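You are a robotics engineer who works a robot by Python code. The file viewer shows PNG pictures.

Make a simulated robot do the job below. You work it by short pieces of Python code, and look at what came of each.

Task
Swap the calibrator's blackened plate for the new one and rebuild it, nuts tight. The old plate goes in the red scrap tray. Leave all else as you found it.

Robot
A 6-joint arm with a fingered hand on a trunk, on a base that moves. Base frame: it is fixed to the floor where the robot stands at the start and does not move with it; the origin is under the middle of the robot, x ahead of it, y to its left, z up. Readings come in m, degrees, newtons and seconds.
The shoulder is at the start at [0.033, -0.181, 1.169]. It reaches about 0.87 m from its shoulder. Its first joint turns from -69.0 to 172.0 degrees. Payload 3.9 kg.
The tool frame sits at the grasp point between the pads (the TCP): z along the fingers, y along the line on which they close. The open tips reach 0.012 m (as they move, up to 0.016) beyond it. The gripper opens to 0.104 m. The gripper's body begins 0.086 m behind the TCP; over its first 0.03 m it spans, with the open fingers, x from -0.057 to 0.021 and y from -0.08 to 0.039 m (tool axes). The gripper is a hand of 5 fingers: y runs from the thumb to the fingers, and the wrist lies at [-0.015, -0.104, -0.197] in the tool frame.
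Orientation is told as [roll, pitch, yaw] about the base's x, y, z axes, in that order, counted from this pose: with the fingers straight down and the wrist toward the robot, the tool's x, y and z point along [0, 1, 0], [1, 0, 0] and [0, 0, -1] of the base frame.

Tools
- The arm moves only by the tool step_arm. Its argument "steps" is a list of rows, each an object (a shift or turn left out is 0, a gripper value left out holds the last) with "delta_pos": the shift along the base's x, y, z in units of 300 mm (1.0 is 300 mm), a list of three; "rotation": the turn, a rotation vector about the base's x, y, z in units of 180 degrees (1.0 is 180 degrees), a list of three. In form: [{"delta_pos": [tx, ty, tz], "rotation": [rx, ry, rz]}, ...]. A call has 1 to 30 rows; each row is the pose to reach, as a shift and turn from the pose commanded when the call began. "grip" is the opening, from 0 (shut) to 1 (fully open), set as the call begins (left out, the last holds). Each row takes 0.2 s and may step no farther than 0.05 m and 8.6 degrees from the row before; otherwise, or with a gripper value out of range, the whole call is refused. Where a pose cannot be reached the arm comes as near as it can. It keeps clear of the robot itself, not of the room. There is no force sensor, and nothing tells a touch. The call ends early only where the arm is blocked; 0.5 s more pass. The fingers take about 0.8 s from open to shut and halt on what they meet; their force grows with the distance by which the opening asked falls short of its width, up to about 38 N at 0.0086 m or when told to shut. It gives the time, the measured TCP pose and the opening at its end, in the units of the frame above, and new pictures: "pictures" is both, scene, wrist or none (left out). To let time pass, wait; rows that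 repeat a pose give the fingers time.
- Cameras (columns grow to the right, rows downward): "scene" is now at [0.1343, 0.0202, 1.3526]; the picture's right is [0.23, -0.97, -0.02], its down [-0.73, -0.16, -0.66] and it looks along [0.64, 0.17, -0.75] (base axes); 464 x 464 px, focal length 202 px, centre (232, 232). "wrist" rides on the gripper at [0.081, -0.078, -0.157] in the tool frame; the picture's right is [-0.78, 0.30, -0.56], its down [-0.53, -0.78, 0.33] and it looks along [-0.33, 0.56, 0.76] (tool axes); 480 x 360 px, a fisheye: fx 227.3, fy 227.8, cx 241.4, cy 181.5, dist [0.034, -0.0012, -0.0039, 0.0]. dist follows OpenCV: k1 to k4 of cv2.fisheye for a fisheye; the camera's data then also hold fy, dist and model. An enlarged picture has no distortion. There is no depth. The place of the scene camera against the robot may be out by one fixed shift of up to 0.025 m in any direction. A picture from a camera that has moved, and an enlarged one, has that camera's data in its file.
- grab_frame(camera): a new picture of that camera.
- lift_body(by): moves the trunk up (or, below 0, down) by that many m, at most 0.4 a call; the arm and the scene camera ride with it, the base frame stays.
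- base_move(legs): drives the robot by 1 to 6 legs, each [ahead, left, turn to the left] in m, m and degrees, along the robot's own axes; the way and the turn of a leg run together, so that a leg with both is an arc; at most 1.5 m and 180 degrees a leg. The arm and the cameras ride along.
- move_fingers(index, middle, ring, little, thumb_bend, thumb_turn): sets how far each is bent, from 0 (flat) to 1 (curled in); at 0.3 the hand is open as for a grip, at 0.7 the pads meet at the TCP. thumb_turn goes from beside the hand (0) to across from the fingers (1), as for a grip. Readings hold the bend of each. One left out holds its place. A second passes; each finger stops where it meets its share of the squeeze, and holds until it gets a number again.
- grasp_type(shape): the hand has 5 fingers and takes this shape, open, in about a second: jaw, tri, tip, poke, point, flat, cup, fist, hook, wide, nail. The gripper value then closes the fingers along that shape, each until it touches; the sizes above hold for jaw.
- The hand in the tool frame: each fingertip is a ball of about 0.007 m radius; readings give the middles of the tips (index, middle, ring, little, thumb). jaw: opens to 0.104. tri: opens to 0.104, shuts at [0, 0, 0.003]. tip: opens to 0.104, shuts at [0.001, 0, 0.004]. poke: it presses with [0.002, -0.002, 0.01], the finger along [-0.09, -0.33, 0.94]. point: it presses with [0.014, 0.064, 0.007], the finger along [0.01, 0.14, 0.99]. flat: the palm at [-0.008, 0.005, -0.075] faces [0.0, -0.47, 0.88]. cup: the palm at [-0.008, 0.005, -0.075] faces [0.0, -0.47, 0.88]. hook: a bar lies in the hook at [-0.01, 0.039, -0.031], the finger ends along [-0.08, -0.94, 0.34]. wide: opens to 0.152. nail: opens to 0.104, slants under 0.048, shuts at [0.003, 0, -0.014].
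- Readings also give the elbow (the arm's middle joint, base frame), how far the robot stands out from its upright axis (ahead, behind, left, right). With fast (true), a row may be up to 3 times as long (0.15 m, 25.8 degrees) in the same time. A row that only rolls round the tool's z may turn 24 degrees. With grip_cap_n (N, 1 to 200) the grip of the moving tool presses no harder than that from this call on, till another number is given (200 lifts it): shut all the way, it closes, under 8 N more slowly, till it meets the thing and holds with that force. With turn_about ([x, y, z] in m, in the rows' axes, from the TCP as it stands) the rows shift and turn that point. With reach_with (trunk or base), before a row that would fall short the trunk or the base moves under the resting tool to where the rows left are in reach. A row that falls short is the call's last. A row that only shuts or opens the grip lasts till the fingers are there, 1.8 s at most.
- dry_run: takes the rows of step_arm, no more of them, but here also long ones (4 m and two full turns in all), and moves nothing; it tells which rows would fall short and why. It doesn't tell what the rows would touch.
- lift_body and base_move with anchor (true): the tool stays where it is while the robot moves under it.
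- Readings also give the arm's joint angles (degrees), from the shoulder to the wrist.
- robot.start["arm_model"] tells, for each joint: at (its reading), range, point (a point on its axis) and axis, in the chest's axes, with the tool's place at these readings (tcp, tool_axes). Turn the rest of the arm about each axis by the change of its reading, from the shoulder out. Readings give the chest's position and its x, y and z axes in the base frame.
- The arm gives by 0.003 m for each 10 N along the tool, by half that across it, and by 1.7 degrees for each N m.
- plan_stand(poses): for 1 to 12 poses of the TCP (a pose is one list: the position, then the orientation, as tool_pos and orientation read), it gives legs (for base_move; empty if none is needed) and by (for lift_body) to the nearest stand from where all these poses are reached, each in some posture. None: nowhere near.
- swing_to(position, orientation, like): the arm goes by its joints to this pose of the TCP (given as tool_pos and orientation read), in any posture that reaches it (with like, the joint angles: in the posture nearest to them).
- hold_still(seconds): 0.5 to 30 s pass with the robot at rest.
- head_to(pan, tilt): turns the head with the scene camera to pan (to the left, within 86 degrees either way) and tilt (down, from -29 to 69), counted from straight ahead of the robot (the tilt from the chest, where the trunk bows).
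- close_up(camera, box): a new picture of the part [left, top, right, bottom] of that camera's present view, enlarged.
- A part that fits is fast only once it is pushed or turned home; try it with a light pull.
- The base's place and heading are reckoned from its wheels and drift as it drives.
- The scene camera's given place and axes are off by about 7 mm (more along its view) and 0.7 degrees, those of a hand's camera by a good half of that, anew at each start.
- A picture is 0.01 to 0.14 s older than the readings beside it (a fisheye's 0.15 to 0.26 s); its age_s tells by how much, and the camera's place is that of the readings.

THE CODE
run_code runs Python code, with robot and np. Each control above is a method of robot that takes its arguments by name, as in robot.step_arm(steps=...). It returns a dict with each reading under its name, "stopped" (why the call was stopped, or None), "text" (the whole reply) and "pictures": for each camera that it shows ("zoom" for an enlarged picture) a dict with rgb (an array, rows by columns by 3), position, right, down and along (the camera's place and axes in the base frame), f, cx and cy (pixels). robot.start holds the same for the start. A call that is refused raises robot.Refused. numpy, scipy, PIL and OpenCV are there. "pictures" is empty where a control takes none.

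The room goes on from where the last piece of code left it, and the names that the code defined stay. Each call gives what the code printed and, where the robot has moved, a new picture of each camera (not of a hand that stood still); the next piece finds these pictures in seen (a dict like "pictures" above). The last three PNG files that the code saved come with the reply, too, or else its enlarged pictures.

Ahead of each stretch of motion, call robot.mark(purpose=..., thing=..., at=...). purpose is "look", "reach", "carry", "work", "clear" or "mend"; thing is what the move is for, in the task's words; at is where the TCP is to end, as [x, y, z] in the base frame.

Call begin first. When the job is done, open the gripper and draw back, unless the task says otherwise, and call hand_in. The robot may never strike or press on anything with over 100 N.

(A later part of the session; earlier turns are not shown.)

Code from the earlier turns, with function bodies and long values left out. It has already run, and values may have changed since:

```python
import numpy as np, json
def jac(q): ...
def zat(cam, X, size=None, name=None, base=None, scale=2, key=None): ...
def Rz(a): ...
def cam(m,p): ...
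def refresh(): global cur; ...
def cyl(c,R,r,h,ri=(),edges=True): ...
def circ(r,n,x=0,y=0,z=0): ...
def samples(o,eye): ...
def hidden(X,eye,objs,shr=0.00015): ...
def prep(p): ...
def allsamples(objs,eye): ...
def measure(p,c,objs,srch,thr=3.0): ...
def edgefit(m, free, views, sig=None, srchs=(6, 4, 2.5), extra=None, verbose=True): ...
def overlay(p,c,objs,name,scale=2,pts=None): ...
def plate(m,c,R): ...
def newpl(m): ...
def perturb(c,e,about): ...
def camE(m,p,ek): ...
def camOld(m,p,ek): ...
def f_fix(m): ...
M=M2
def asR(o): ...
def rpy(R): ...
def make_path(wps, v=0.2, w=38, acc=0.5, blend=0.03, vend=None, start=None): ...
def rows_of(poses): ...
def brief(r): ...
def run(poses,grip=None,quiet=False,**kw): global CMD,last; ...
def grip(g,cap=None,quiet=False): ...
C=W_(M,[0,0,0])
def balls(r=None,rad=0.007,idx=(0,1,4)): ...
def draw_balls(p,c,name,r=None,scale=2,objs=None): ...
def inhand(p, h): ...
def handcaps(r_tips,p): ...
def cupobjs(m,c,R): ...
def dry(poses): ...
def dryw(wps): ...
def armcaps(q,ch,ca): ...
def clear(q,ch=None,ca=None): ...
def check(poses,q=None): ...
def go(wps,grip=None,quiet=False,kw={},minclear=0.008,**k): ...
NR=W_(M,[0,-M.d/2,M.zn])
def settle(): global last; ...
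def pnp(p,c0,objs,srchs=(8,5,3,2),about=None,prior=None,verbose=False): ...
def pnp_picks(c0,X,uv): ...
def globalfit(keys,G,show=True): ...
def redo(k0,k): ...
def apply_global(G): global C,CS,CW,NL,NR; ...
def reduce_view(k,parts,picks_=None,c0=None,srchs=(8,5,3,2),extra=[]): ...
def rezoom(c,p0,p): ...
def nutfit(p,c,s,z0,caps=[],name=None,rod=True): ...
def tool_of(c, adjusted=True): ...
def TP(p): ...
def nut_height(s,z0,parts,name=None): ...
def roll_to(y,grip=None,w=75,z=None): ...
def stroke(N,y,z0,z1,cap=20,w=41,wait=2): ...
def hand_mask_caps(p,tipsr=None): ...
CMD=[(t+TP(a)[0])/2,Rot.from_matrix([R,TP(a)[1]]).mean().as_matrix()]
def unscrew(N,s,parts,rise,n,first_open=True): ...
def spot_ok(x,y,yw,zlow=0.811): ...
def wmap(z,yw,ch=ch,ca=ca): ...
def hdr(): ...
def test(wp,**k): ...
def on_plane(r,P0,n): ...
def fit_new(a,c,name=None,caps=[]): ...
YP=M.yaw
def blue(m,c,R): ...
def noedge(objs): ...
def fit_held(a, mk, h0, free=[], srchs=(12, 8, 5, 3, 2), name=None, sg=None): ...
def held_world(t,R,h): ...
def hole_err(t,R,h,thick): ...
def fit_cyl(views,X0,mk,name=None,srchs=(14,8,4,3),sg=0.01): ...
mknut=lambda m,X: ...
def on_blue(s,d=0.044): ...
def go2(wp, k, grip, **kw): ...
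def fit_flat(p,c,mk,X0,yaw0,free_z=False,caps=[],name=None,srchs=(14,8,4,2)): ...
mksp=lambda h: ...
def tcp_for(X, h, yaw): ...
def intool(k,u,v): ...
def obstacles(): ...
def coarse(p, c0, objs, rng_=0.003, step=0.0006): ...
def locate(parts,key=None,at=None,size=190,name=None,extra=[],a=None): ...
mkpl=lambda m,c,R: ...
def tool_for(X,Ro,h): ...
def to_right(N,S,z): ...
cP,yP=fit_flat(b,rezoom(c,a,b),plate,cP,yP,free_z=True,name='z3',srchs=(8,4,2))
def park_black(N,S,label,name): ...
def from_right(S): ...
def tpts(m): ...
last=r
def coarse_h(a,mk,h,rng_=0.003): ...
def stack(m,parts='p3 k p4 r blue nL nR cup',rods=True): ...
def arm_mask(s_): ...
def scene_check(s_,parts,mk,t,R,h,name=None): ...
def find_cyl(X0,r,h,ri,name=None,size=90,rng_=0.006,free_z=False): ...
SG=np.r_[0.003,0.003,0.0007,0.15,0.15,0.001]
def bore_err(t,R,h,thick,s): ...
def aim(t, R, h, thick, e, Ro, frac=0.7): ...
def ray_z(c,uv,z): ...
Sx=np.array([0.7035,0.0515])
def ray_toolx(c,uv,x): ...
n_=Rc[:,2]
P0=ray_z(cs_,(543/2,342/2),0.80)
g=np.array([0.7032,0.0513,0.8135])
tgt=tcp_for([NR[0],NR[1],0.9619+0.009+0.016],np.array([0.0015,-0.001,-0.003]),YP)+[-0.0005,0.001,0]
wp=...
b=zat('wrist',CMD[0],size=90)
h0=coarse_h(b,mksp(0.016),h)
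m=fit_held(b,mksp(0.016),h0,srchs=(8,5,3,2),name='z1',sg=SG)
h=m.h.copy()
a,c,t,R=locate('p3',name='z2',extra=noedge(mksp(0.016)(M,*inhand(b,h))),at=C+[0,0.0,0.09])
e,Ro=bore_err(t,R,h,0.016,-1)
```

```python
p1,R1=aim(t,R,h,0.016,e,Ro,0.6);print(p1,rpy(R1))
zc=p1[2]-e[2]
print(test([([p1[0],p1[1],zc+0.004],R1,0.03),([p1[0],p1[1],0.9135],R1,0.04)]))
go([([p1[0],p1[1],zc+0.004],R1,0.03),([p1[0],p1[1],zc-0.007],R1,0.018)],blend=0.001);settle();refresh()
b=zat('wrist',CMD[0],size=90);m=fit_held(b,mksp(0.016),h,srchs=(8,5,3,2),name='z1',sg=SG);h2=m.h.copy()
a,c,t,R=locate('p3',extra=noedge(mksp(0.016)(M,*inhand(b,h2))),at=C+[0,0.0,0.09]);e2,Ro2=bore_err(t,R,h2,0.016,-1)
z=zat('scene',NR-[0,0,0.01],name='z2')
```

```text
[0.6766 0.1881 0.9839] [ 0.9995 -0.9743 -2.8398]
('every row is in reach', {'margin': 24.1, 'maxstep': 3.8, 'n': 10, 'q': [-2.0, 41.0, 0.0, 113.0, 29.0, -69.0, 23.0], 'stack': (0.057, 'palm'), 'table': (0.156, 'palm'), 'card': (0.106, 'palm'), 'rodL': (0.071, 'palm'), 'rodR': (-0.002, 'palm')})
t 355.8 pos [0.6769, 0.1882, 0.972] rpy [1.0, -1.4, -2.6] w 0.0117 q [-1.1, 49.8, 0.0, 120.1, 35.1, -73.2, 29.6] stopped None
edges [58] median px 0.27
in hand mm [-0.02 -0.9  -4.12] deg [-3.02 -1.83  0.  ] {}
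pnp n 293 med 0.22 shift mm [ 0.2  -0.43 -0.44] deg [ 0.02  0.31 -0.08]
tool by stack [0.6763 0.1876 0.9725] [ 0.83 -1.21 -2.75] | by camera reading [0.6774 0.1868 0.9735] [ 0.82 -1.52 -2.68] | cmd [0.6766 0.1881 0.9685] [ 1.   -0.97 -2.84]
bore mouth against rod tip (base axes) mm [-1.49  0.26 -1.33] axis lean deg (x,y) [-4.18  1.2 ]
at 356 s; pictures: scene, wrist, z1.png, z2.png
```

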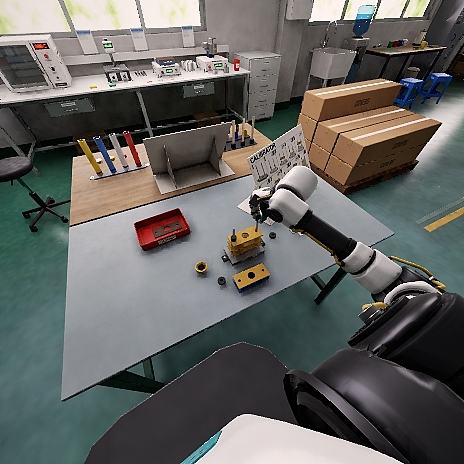

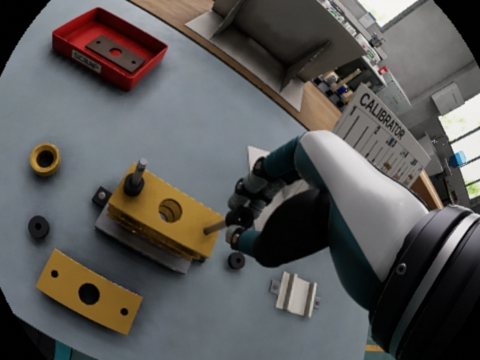

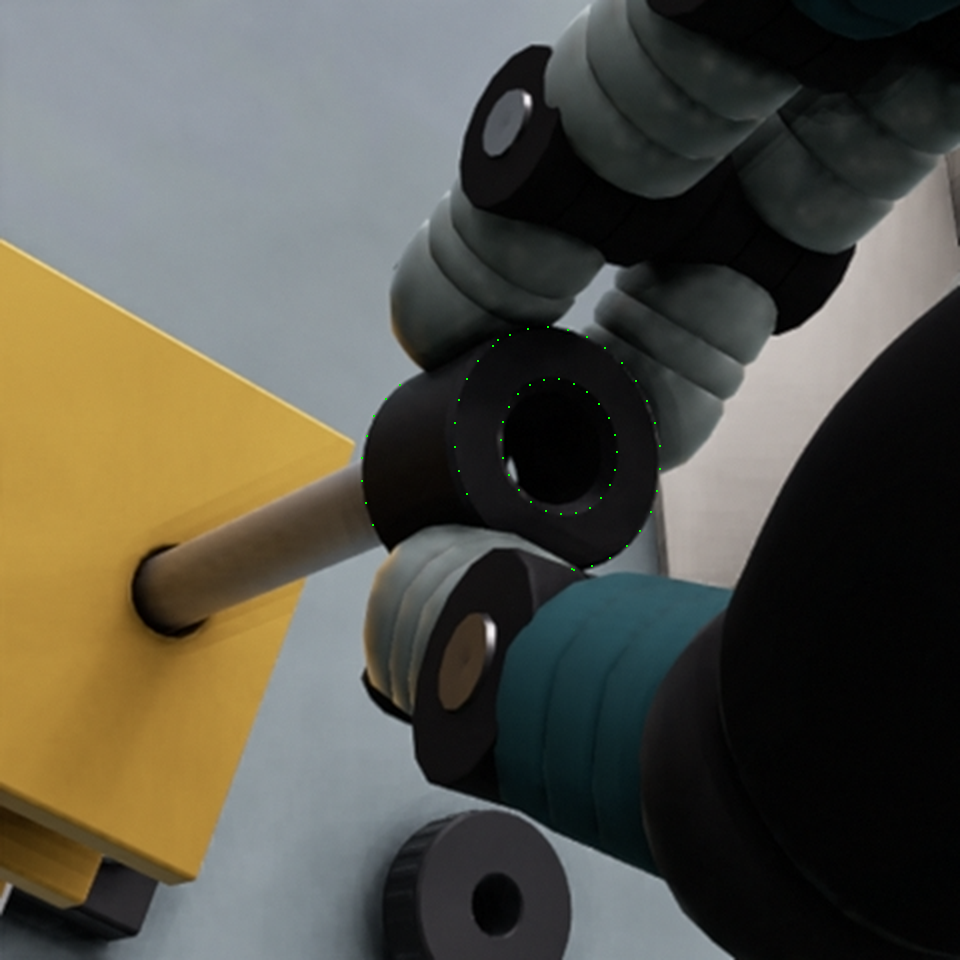

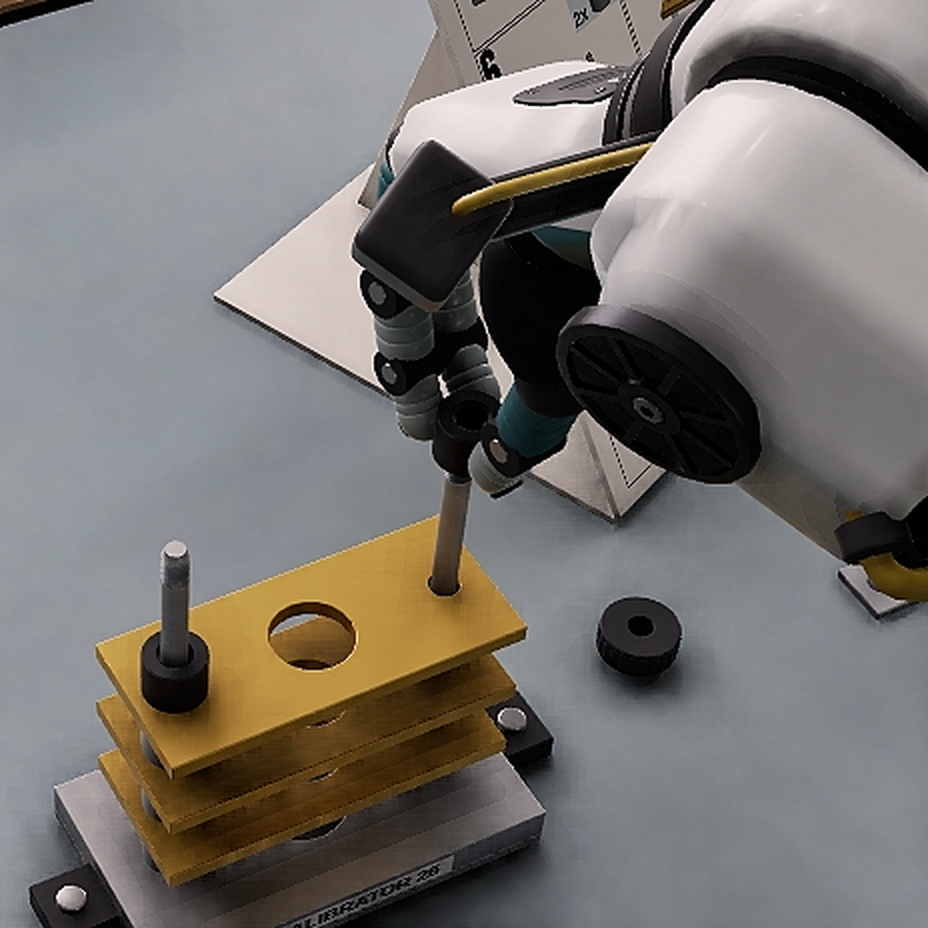

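```python
robot.mark(purpose='mend',thing='right black spacer',at=[0.6782,0.188,0.9728])
go([([0.6782,0.1879,0.9728],[0.8,0.6,YP],0.015)]);settle();refresh()
b=zat('wrist',CMD[0],size=90);m=fit_held(b,mksp(0.016),h2,srchs=(8,5,3,2),name='z1',sg=SG);h3=m.h.copy()
a,c,t,R=locate('p3',extra=noedge(mksp(0.016)(M,*inhand(b,h3))),at=C+[0,0.0,0.09]);e3,Ro3=bore_err(t,R,h3,0.016,-1)
z=zat('scene',NR-[0,0,0.03]);scene_check(z,'p3',mksp(0.016),t,R,h3,'z2')
```

```text
t 357.1 pos [0.6792, 0.1868, 0.9729] rpy [1.3, 0.6, -2.7] w 0.0118 q [1.3, 48.5, 0.0, 119.1, 36.3, -76.7, 28.0] stopped None
edges [53] median px 0.39
in hand mm [-0.79  0.48 -2.47] deg [-0.03 -1.49  0.  ] {}
pnp n 293 med 0.25 shift mm [ 0.17 -0.43 -0.38] deg [-0.02  0.21 -0.06]
tool by stack [0.6776 0.1873 0.9725] [ 1.05  0.89 -2.77] | by camera reading [0.6769 0.1878 0.9728] [ 1.08  0.67 -2.71] | cmd [0.6782 0.1879 0.9728] [ 0.8   0.6  -2.83]
bore mouth against rod tip (base axes) mm [-0.15 -0.6  -3.01] axis lean deg (x,y) [0.88 0.4 ]
pnp n 390 med 0.14 shift mm [ 0.31 -0.08 -0.03] deg [ 0.    0.23 -0.04]
edges [28] median px 0.25
scene says the held thing is shifted by mm [ 0.46 -0.39  0.  ]
at 358 s; pictures: scene, wrist, z1.png, z2.png
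```

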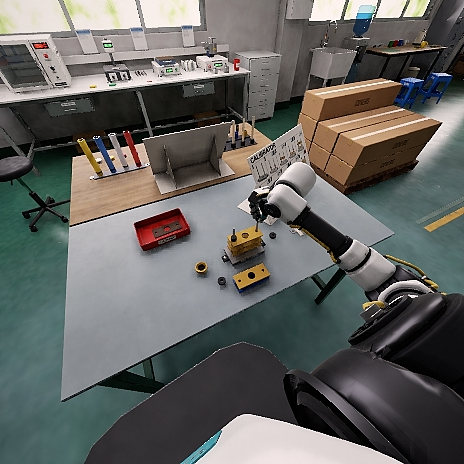

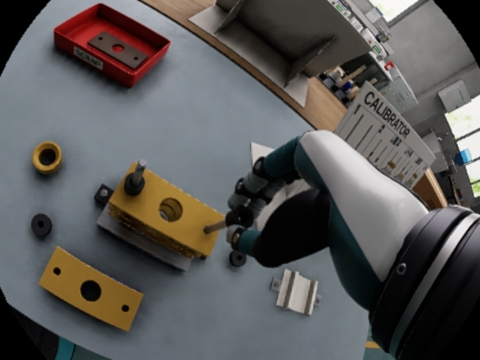

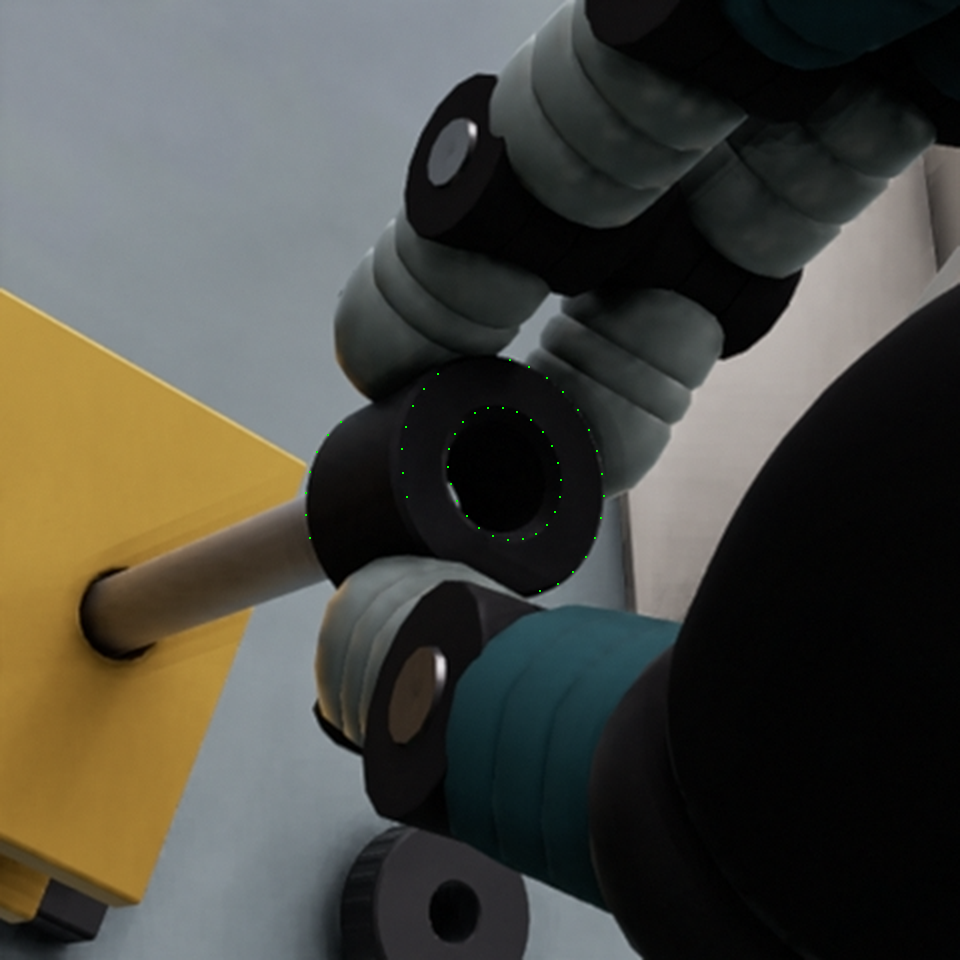

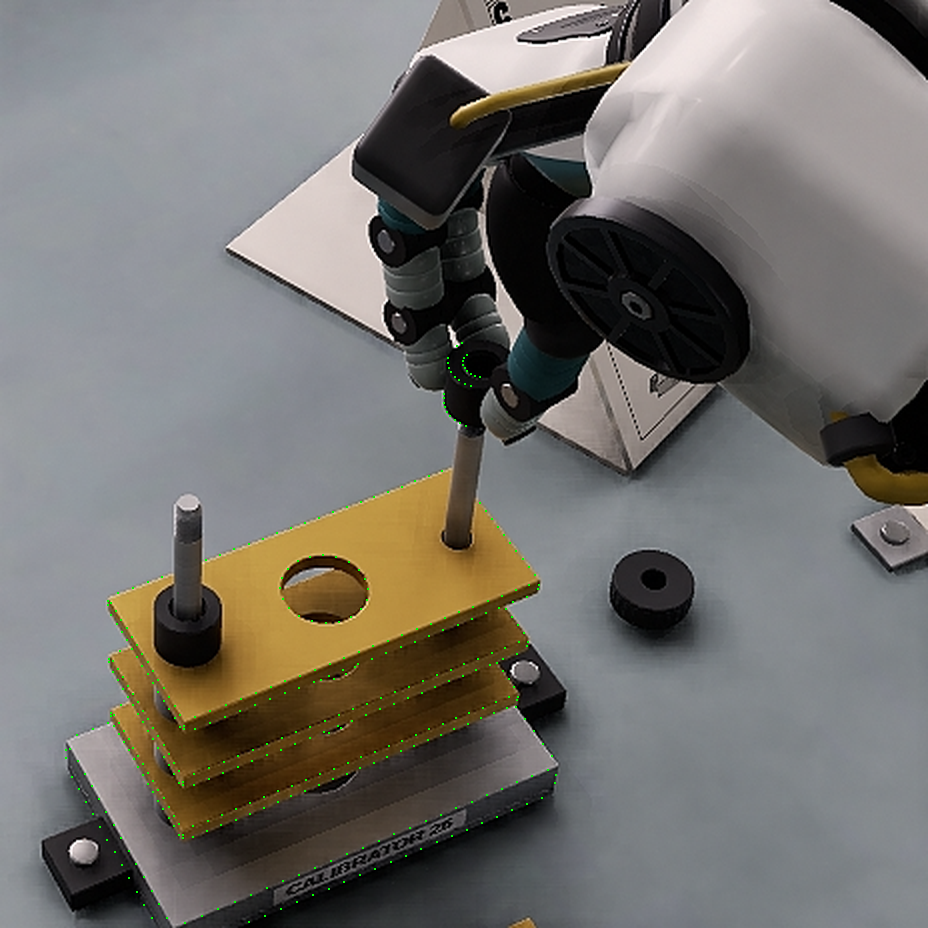

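```python
robot.mark(purpose='carry',thing='right black spacer',at=[0.6782,0.1885,0.9145])
p=np.array([0.6782,0.1885,0.9728-0.008])
go([(p,None,0.016)]);settle();refresh()
b=zat('wrist',CMD[0],size=90);m=fit_held(b,mksp(0.016),h3,srchs=(8,5,3,2),sg=SG);h4=m.h.copy()
a,c,t,R=locate('p3',extra=noedge(mksp(0.016)(M,*inhand(b,h4))),at=C+[0,0.0,0.09]);e4,Ro4=bore_err(t,R,h4,0.016,-1)
if e4[2]<-0.0095:
    zs=CMD[0][2]-(M.zr+e4[2]-M.z3)+0.0003;print(zs)
    go([([p[0],p[1],zs+0.005],None,0.04),([p[0],p[1],zs],None,0.015)],blend=0.001)
    assert abs(last['tool_pos'][2]-zs)<0.003
    robot.mark(purpose='clear',thing='right black spacer',at=[p[0],p[1],0.987])
    grip(0.34)
    refresh();a,c,t,R=locate('p3 k',name='z2',at=C+[0,0.0,0.10]);z=zat('scene',C+[0,0,0.1],name='z1')
```

```text
t 358.6 pos [0.6776, 0.1877, 0.9665] rpy [1.2, 0.6, -2.7] w 0.0126 q [1.0, 47.1, 0.0, 118.4, 35.3, -76.3, 27.0] stopped None
edges [52] median px 0.34
in hand mm [-0.51  0.54 -2.69] deg [-0.98 -2.35  0.  ] {}
pnp n 283 med 0.24 shift mm [ 0.28  0.11 -0.82] deg [ 0.02  0.18 -0.04]
tool by stack [0.678  0.1873 0.9643] [ 1.1   0.83 -2.75] | by camera reading [0.6779 0.1884 0.965 ] [ 1.09  0.65 -2.71] | cmd [0.6782 0.1885 0.9648] [ 0.8   0.6  -2.83]
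bore mouth against rod tip (base axes) mm [  0.63  -0.62 -11.02] axis lean deg (x,y) [-0.09  1.25]
0.9145218041527573
t 361.2 pos [0.6784, 0.1881, 0.9153] rpy [1.2, 0.6, -2.7] w 0.0116 q [-0.6, 40.3, 0.0, 113.2, 30.1, -72.0, 21.7] stopped None
t 362.8 pos [0.6781, 0.1884, 0.9149] rpy [1.2, 0.6, -2.7] w 0.0361 q [-0.6, 40.3, 0.0, 113.2, 30.1, -72.0, 21.7] stopped None
   tips [[0.0081, 0.0241, 0.0044], [-0.0078, 0.0245, 0.0034], [-0.0257, -0.0073, -0.0552], [-0.0366, -0.0075, -0.062], [-0.0001, -0.0258, 0.0033]] bend [0.57, 0.56, 0.95, 0.96, 0.56, 1.0]
pnp n 265 med 0.24 shift mm [ 0.39 -0.12 -1.25] deg [0.03 0.27 0.02]
tool by stack [0.6777 0.1876 0.9144] [ 1.11  0.9  -2.73] | by camera reading [0.6778 0.1881 0.9157] [ 1.09  0.64 -2.75] | cmd [0.6782 0.1885 0.9145] [ 0.8   0.6  -2.83]
at 363 s; pictures: scene, wrist, z2.png, z1.png
```

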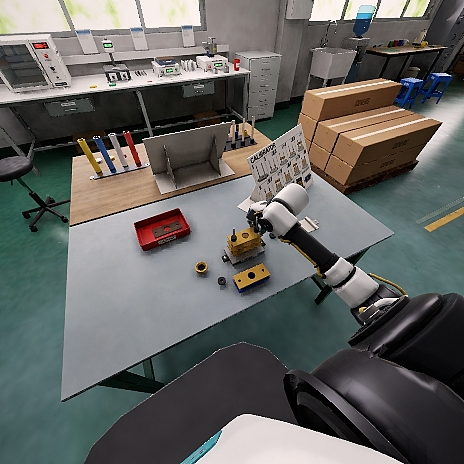

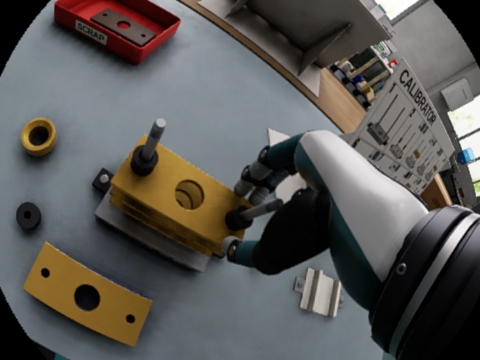

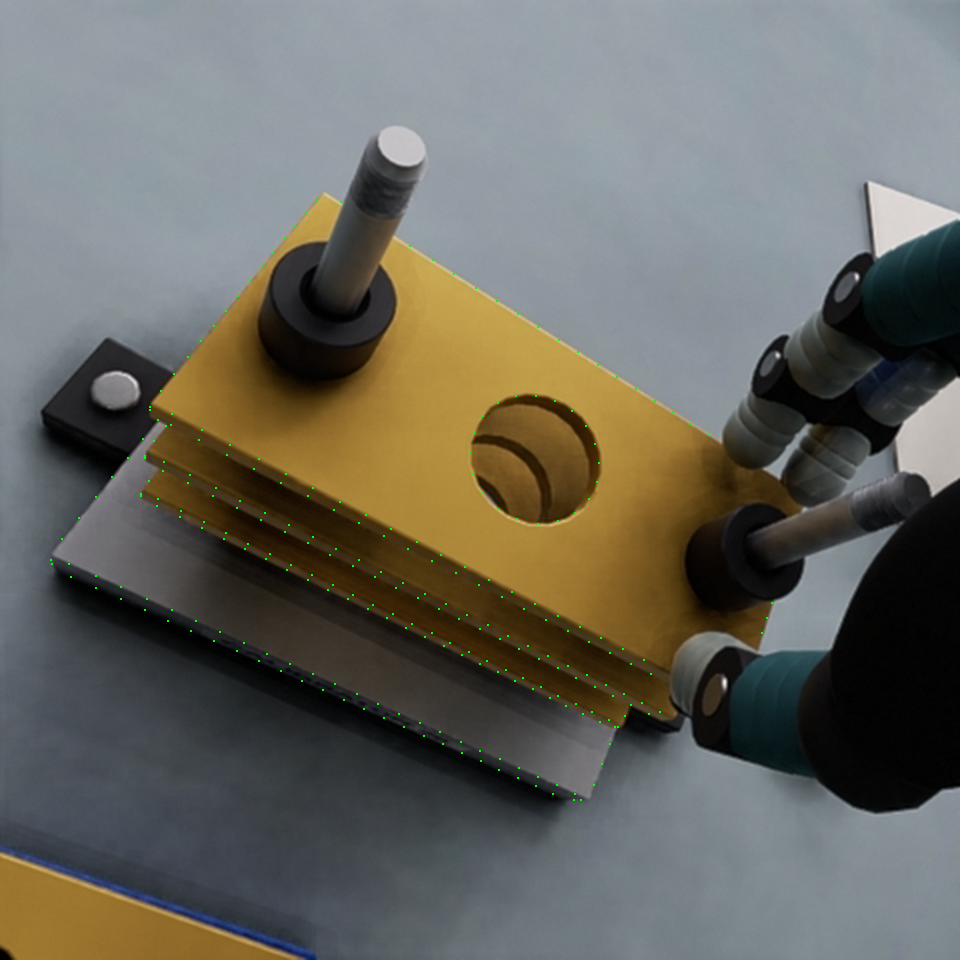

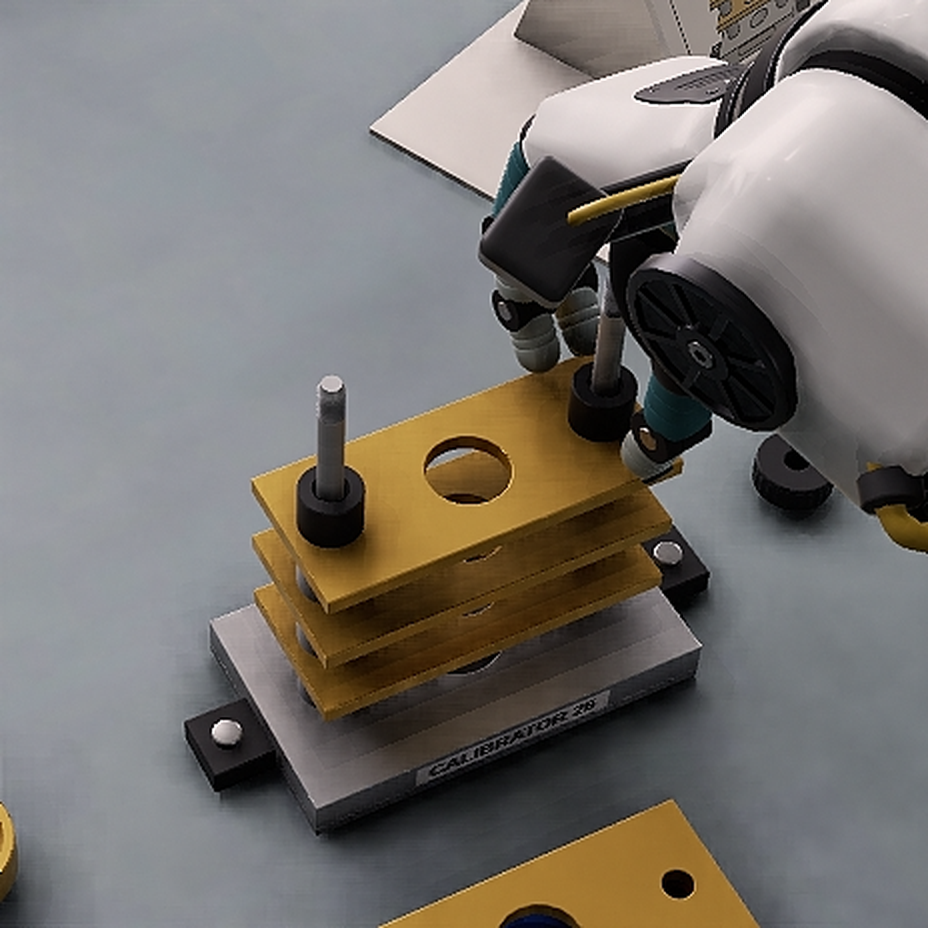

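```python
STACK_H=M.z3+0.016
print(cP)
gy=cP+Rz(-3.0)@[0,0.0055,0];print(gy)
wp=[([CMD[0][0],CMD[0][1],0.99],YP,0.14),([0.665,0.24,0.99],YP),([0.615,gy[1],0.985],-3),([gy[0],gy[1],0.885],-3,0.16),([gy[0],gy[1],0.856],-3,0.06)]
ps=make_path(wp,blend=[0.012,0.03,0.02,0.015]);print(check(ps),dry(ps))
for p,R in ps: print(p)
assert 'every' in dry(ps)
run(ps[:3],quiet=True)
robot.mark(purpose='reach',thing='brass plate',at=[gy[0],gy[1],0.8312])
run(ps[3:],grip=0.68);settle();refresh()
a=zat('wrist',cP,size=200);c=cam(M,a);caps=hand_mask_caps(a)
Xp,yp=fit_flat(a,c,lambda m,X,R:plate(m,X,R),cP,-3.0,free_z=True,caps=caps,name='z1')
t,R=TP(a);print('rel',Xp-t,'cmd',CMD[0]+Xp-t)
```

```text
[0.5639 0.2754 0.8332]
[0.5642 0.2809 0.8332]
{'margin': 7.6, 'maxstep': 8.9, 'n': 13, 'q': [-21.0, 19.0, 0.0, 128.0, 7.0, -70.0, 18.0], 'stack': (0.044, 'palm'), 'table': (0.099, 'palm'), 'card': (0.107, 'palm'), 'rodL': (0.058, 'palm'), 'rodR': (0.01, 'palm')} every row is in reach
[0.6782 0.1885 0.9258]
[0.6782 0.1885 0.9516]
[0.6782 0.1885 0.9786]
[0.6722 0.212  0.99  ]
[0.6554 0.2462 0.989 ]
[0.6264 0.2714 0.9858]
[0.6053 0.2809 0.9659]
[0.5913 0.2809 0.9384]
[0.5773 0.2809 0.9108]
[0.5667 0.2809 0.888 ]
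[0.5644 0.2809 0.8761]
[0.5642 0.2809 0.8645]
[0.5642 0.2809 0.856 ]
t 367.0 pos [0.5644, 0.2824, 0.8564] rpy [0.3, -0.1, -2.7] w 0.0699 q [-20.5, 18.6, 0.0, 128.6, 6.9, -70.3, 18.2] stopped None
edges [120] median px 0.20
flat [0.5643 0.2753] 0.8346 -3.09
rel [-0.0015 -0.0066 -0.022 ] cmd [0.5627 0.2743 0.834 ]
at 367 s; pictures: scene, wrist, z1.png
```

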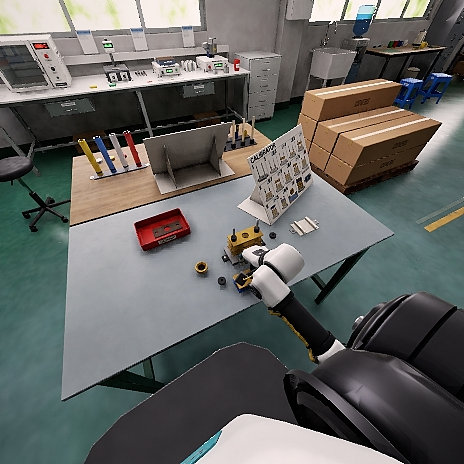

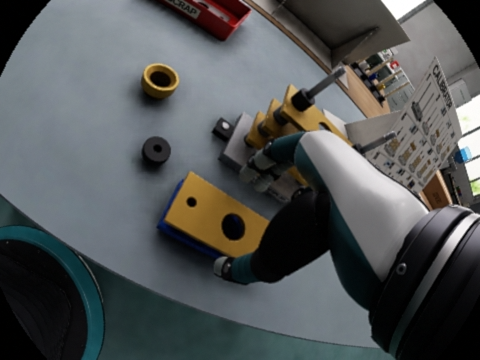

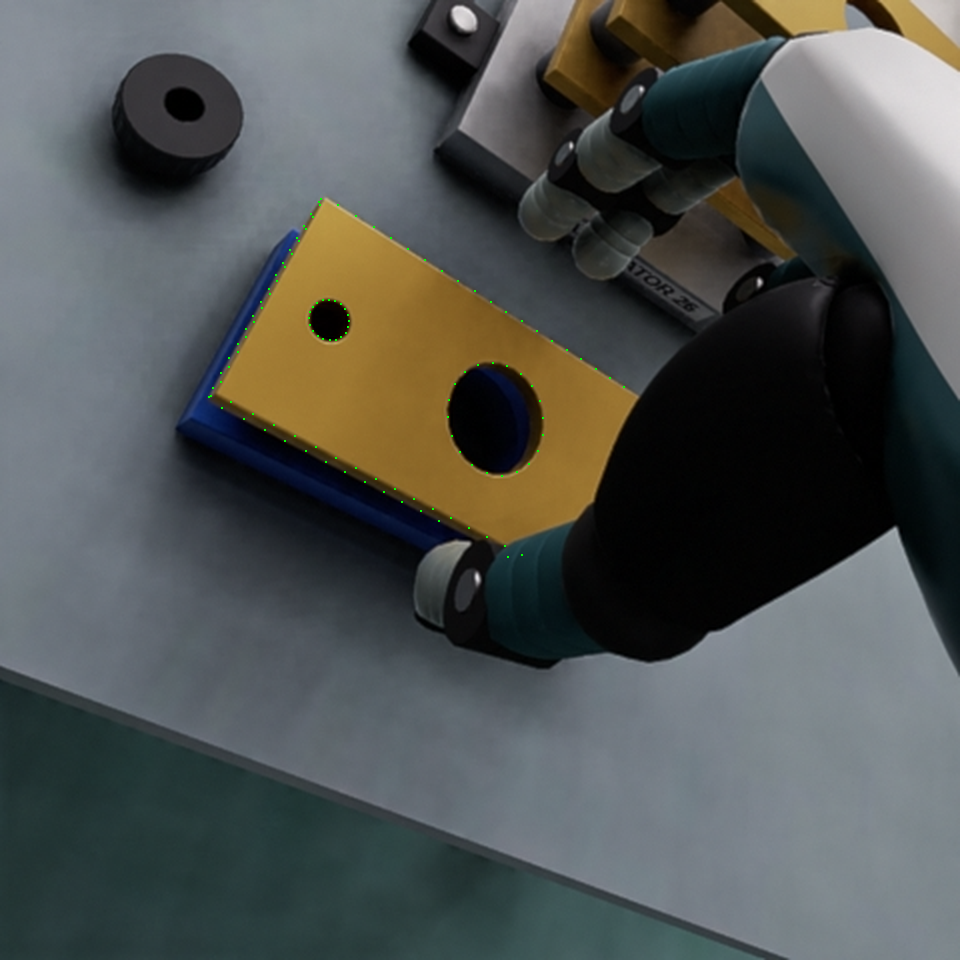

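```python
g=np.array([0.5637,0.2797,0.8308])
go([(g,-3.2,0.05)])
grip(0,cap=30)
refresh();b=zat('wrist',CMD[0]+[0,0.01,0],size=190)
h0=coarse_h(b,mkpl,[-0.0055,0,-0.0013,0,0,0]);m=fit_held(b,mkpl,h0,srchs=(8,5,3,2),name='z1');h=m.h.copy()
```

```text
t 368.4 pos [0.5633, 0.2801, 0.8325] rpy [0.3, -0.1, -2.7] w 0.0699 q [-21.3, 17.1, 0.0, 124.7, 6.1, -65.6, 16.9] stopped None
t 370.2 pos [0.5635, 0.2802, 0.8328] rpy [0.3, -0.1, -2.7] w 0.0409 q [-21.3, 17.2, 0.0, 124.7, 6.1, -65.6, 16.9] stopped None
   tips [[0.0087, 0.0301, 0.0038], [-0.0095, 0.0298, 0.0036], [-0.0249, -0.0074, -0.061], [-0.0366, -0.0079, -0.0664], [-0.0004, -0.0314, 0.0029]] bend [0.53, 0.53, 0.99, 1.0, 0.55, 1.0]
edges [108] median px 0.20
in hand mm [-5.31 -0.9  -2.47] deg [ 0.12 -0.04  0.15] {}
at 370 s; pictures: scene, wrist, z1.png
```

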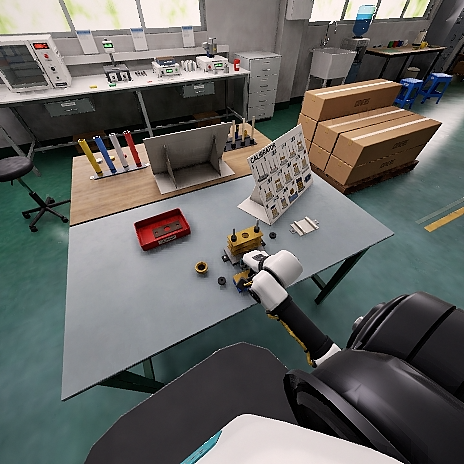

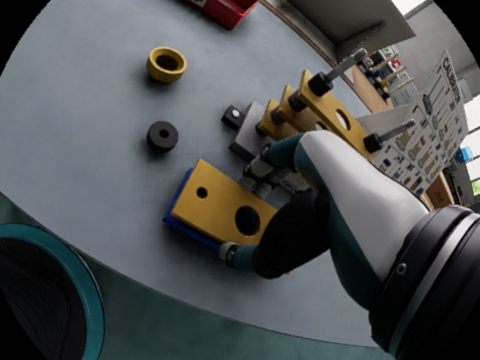

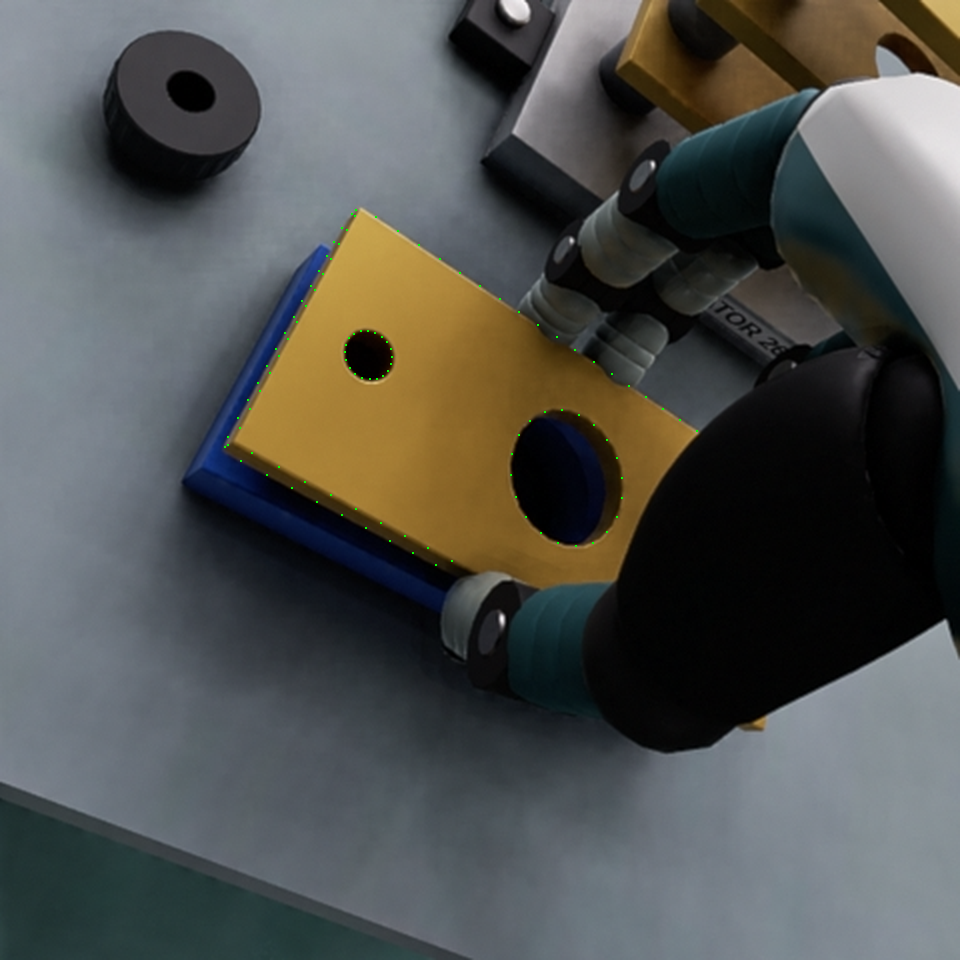

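```python
robot.mark(purpose='carry',thing='brass plate',at=[0.6815,0.2385,0.920])
tgt=tcp_for([C[0],C[1],0.9619+0.011+0.0058],h,YP)+[0.0,0.0005,0];print(tgt)
Rt=asR([-1.2,0,YP-0.1])
wp=[([g[0],g[1],0.885],-3.2,0.10),([0.61,0.272,0.982],-3.1,0.15),([tgt[0]-0.015,tgt[1]+0.005,0.984],Rt,0.13),(tgt,Rt,0.06)]
print(test(wp,blend=[0.02,0.02,0.008],acc=0.35))
go(wp,blend=[0.02,0.02,0.008],acc=0.35);settle();refresh()
b=zat('wrist',CMD[0]+[0,0.01,0],size=190)
h0=coarse_h(b,mkpl,h);m=fit_held(b,mkpl,h0,srchs=(12,8,5,3,2),name='z1');h=m.h.copy()
a,c,t,R=locate('p3 k',name='z2',extra=noedge(mkpl(M,*inhand(b,h))))
E=hole_err(t,R,h,M.t)
z=zat('scene',C+[0,0,0.12]);scene_check(z,'p3 k',mkpl,t,R,h,'z3')
```

```text
[0.6814 0.2388 0.9762]
('every row is in reach', {'margin': 7.4, 'maxstep': 4.8, 'n': 12, 'q': [8.0, 30.0, 0.0, 121.0, 21.0, -90.0, 19.0], 'stack': (0.041, 'palm'), 'table': (0.082, 'palm'), 'card': (0.149, 'palm'), 'rodL': (0.059, 'palm'), 'rodR': (0.064, 'palm')})
t 373.6 pos [0.6826, 0.2385, 0.9771] rpy [-0.8, -0.1, -2.7] w 0.04 q [8.1, 29.8, 0.0, 121.9, 21.5, -90.0, 19.3] stopped None
edges [107] median px 0.20
in hand mm [-6.04 -0.26 -0.53] deg [0.07 0.32 0.1 ] {}
pnp n 321 med 0.32 shift mm [0.25 0.07 0.62] deg [0.26 0.15 0.13]
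tool by stack [0.6817 0.2375 0.9771] [-0.55  0.06 -2.77] | by camera reading [0.6816 0.2379 0.9765] [-0.8 -0.1 -2.9] | cmd [0.6814 0.2388 0.9762] [-1.2   0.   -2.93]
holes against rod tips, mm: L [ 1.05 -1.57  9.72] R [ 0.99 -1.56 10.09] plate rpy [-0.23  0.13 -2.87]
pnp n 347 med 0.14 shift mm [0.05 0.19 0.08] deg [ 0.01  0.21 -0.02]
edges [63] median px 0.16
scene says the held thing is shifted by mm [-0.24  0.8   0.  ]
at 374 s; pictures: scene, wrist, z1.png, z2.png, z3.png
```

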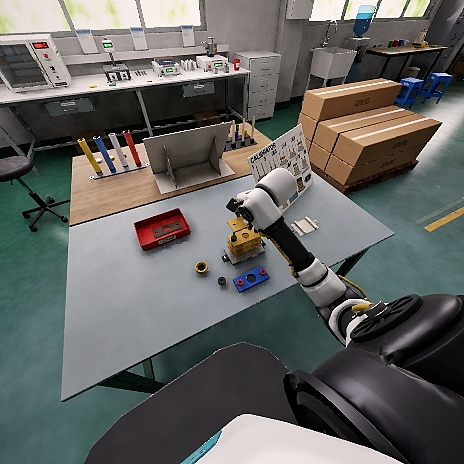

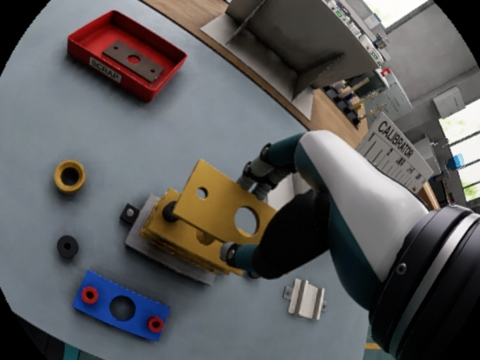

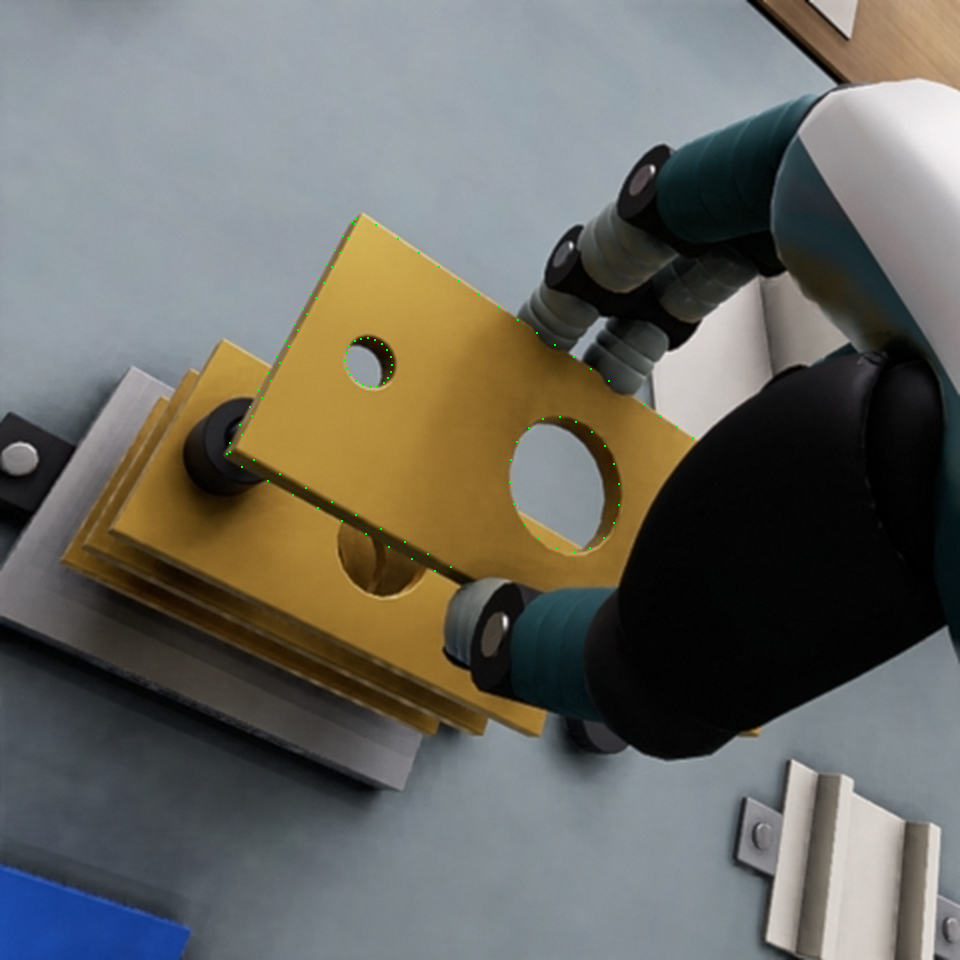

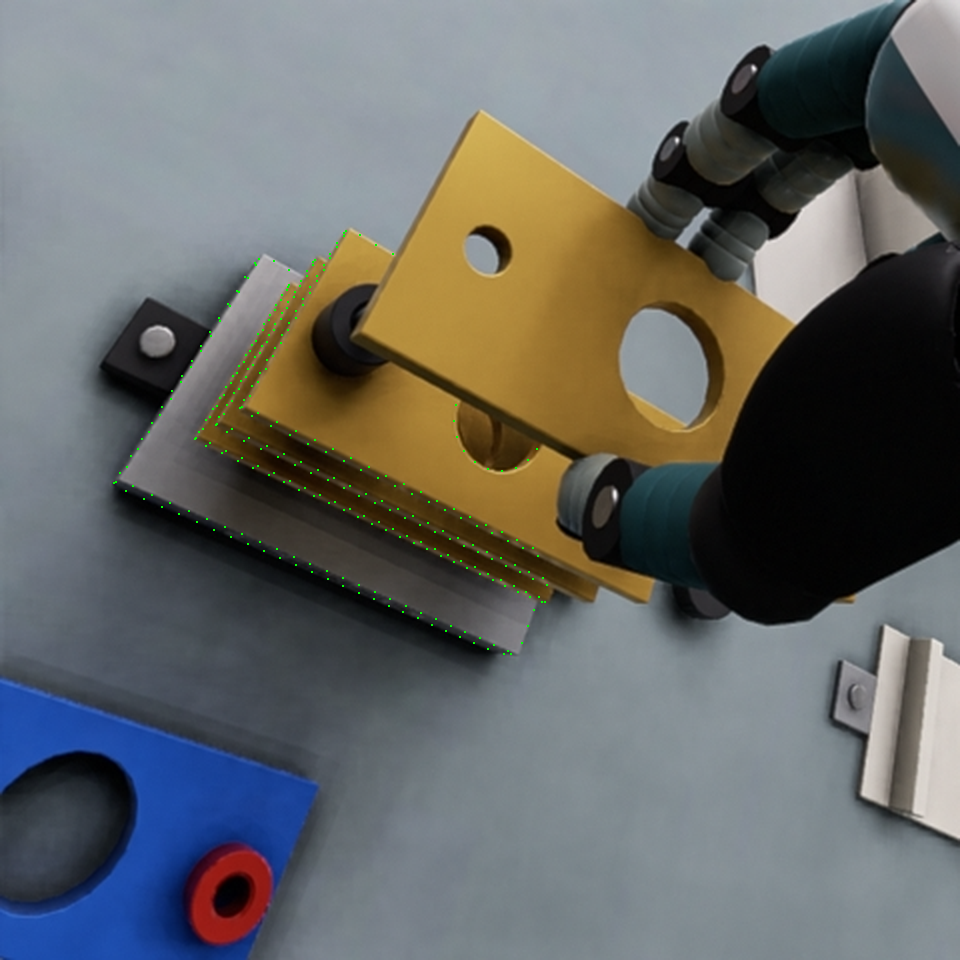

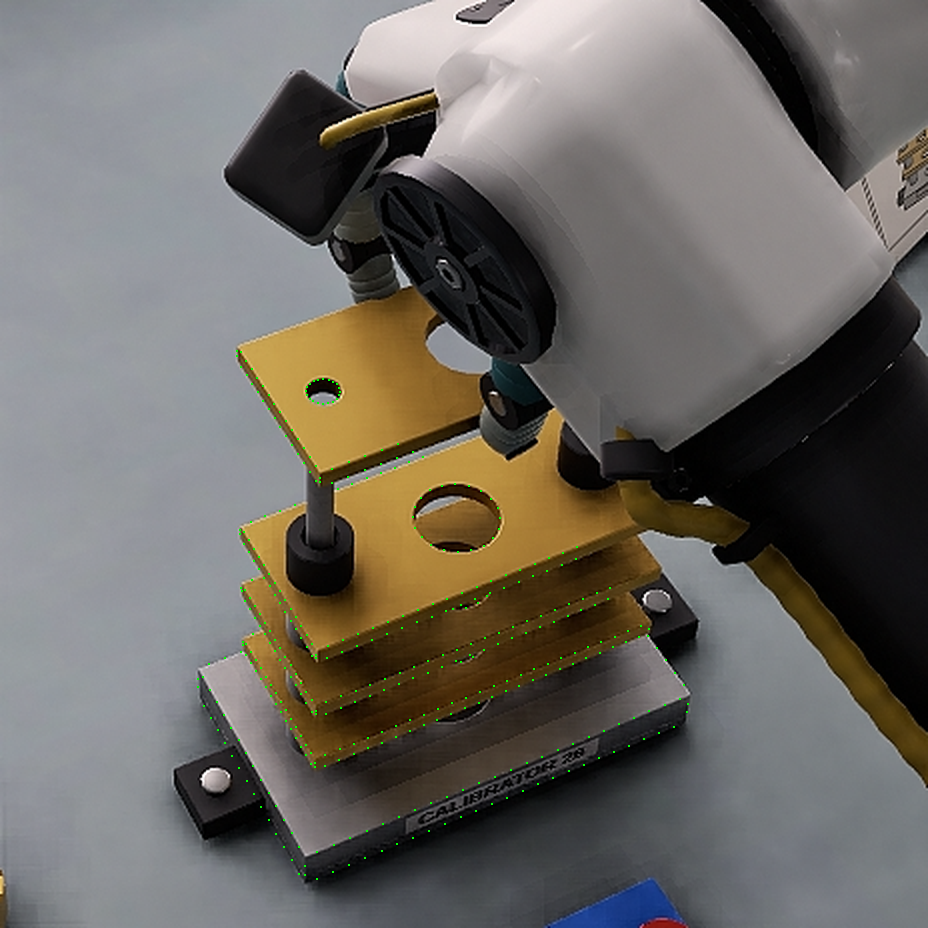

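```python
d=Rz(M.yaw)@[-0.0009,0.0012,-0.0075]
go([(CMD[0]+d,[-1.0,0,YP-0.05],0.025)]);settle();refresh()
def plate_state(h,mk,thick,parts,name=None,sc=True):
    b=zat('wrist',CMD[0]+[0,0.01,0],size=190)
    m=fit_held(b,mk,h,srchs=(12,8,5,3,2),name=name);h=m.h.copy()
    a,c,t,R=locate(parts,extra=noedge(mk(M,*inhand(b,h))))
    E=hole_err(t,R,h,thick)
    if sc: z=zat('scene',C+[0,0,0.12]);scene_check(z,parts,mk,t,R,h,'z3' if name else None)
    return h,E,t,R
h,E,t,R=plate_state(h,mkpl,M.t,'p3 k','z1')
```

```text
t 374.9 pos [0.6815, 0.2387, 0.9676] rpy [-0.8, 0.0, -2.7] w 0.04 q [7.0, 29.4, 0.0, 121.6, 20.9, -88.8, 19.1] stopped None
edges [107] median px 0.17
in hand mm [-5.96 -0.41 -0.78] deg [0.14 0.82 0.07] {}
pnp n 316 med 0.29 shift mm [-0.23 -0.11  1.54] deg [ 0.36  0.02 -0.01]
tool by stack [0.6798 0.2381 0.9695] [-0.53  0.05 -2.74] | by camera reading [0.6804 0.2369 0.9683] [-0.89  0.02 -2.72] | cmd [0.6806 0.2401 0.9687] [-1.    0.   -2.88]
holes against rod tips, mm: L [-1.12 -0.95  2.75] R [-1.08 -0.95  2.29] plate rpy [ 0.29  0.2  -2.8 ]
pnp n 317 med 0.14 shift mm [-0.19  0.28  0.3 ] deg [ 0.    0.2  -0.02]
edges [52] median px 0.12
scene says the held thing is shifted by mm [-0.54  0.94 -0.  ]
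at 375 s; pictures: scene, wrist, z1.png, z3.png
```

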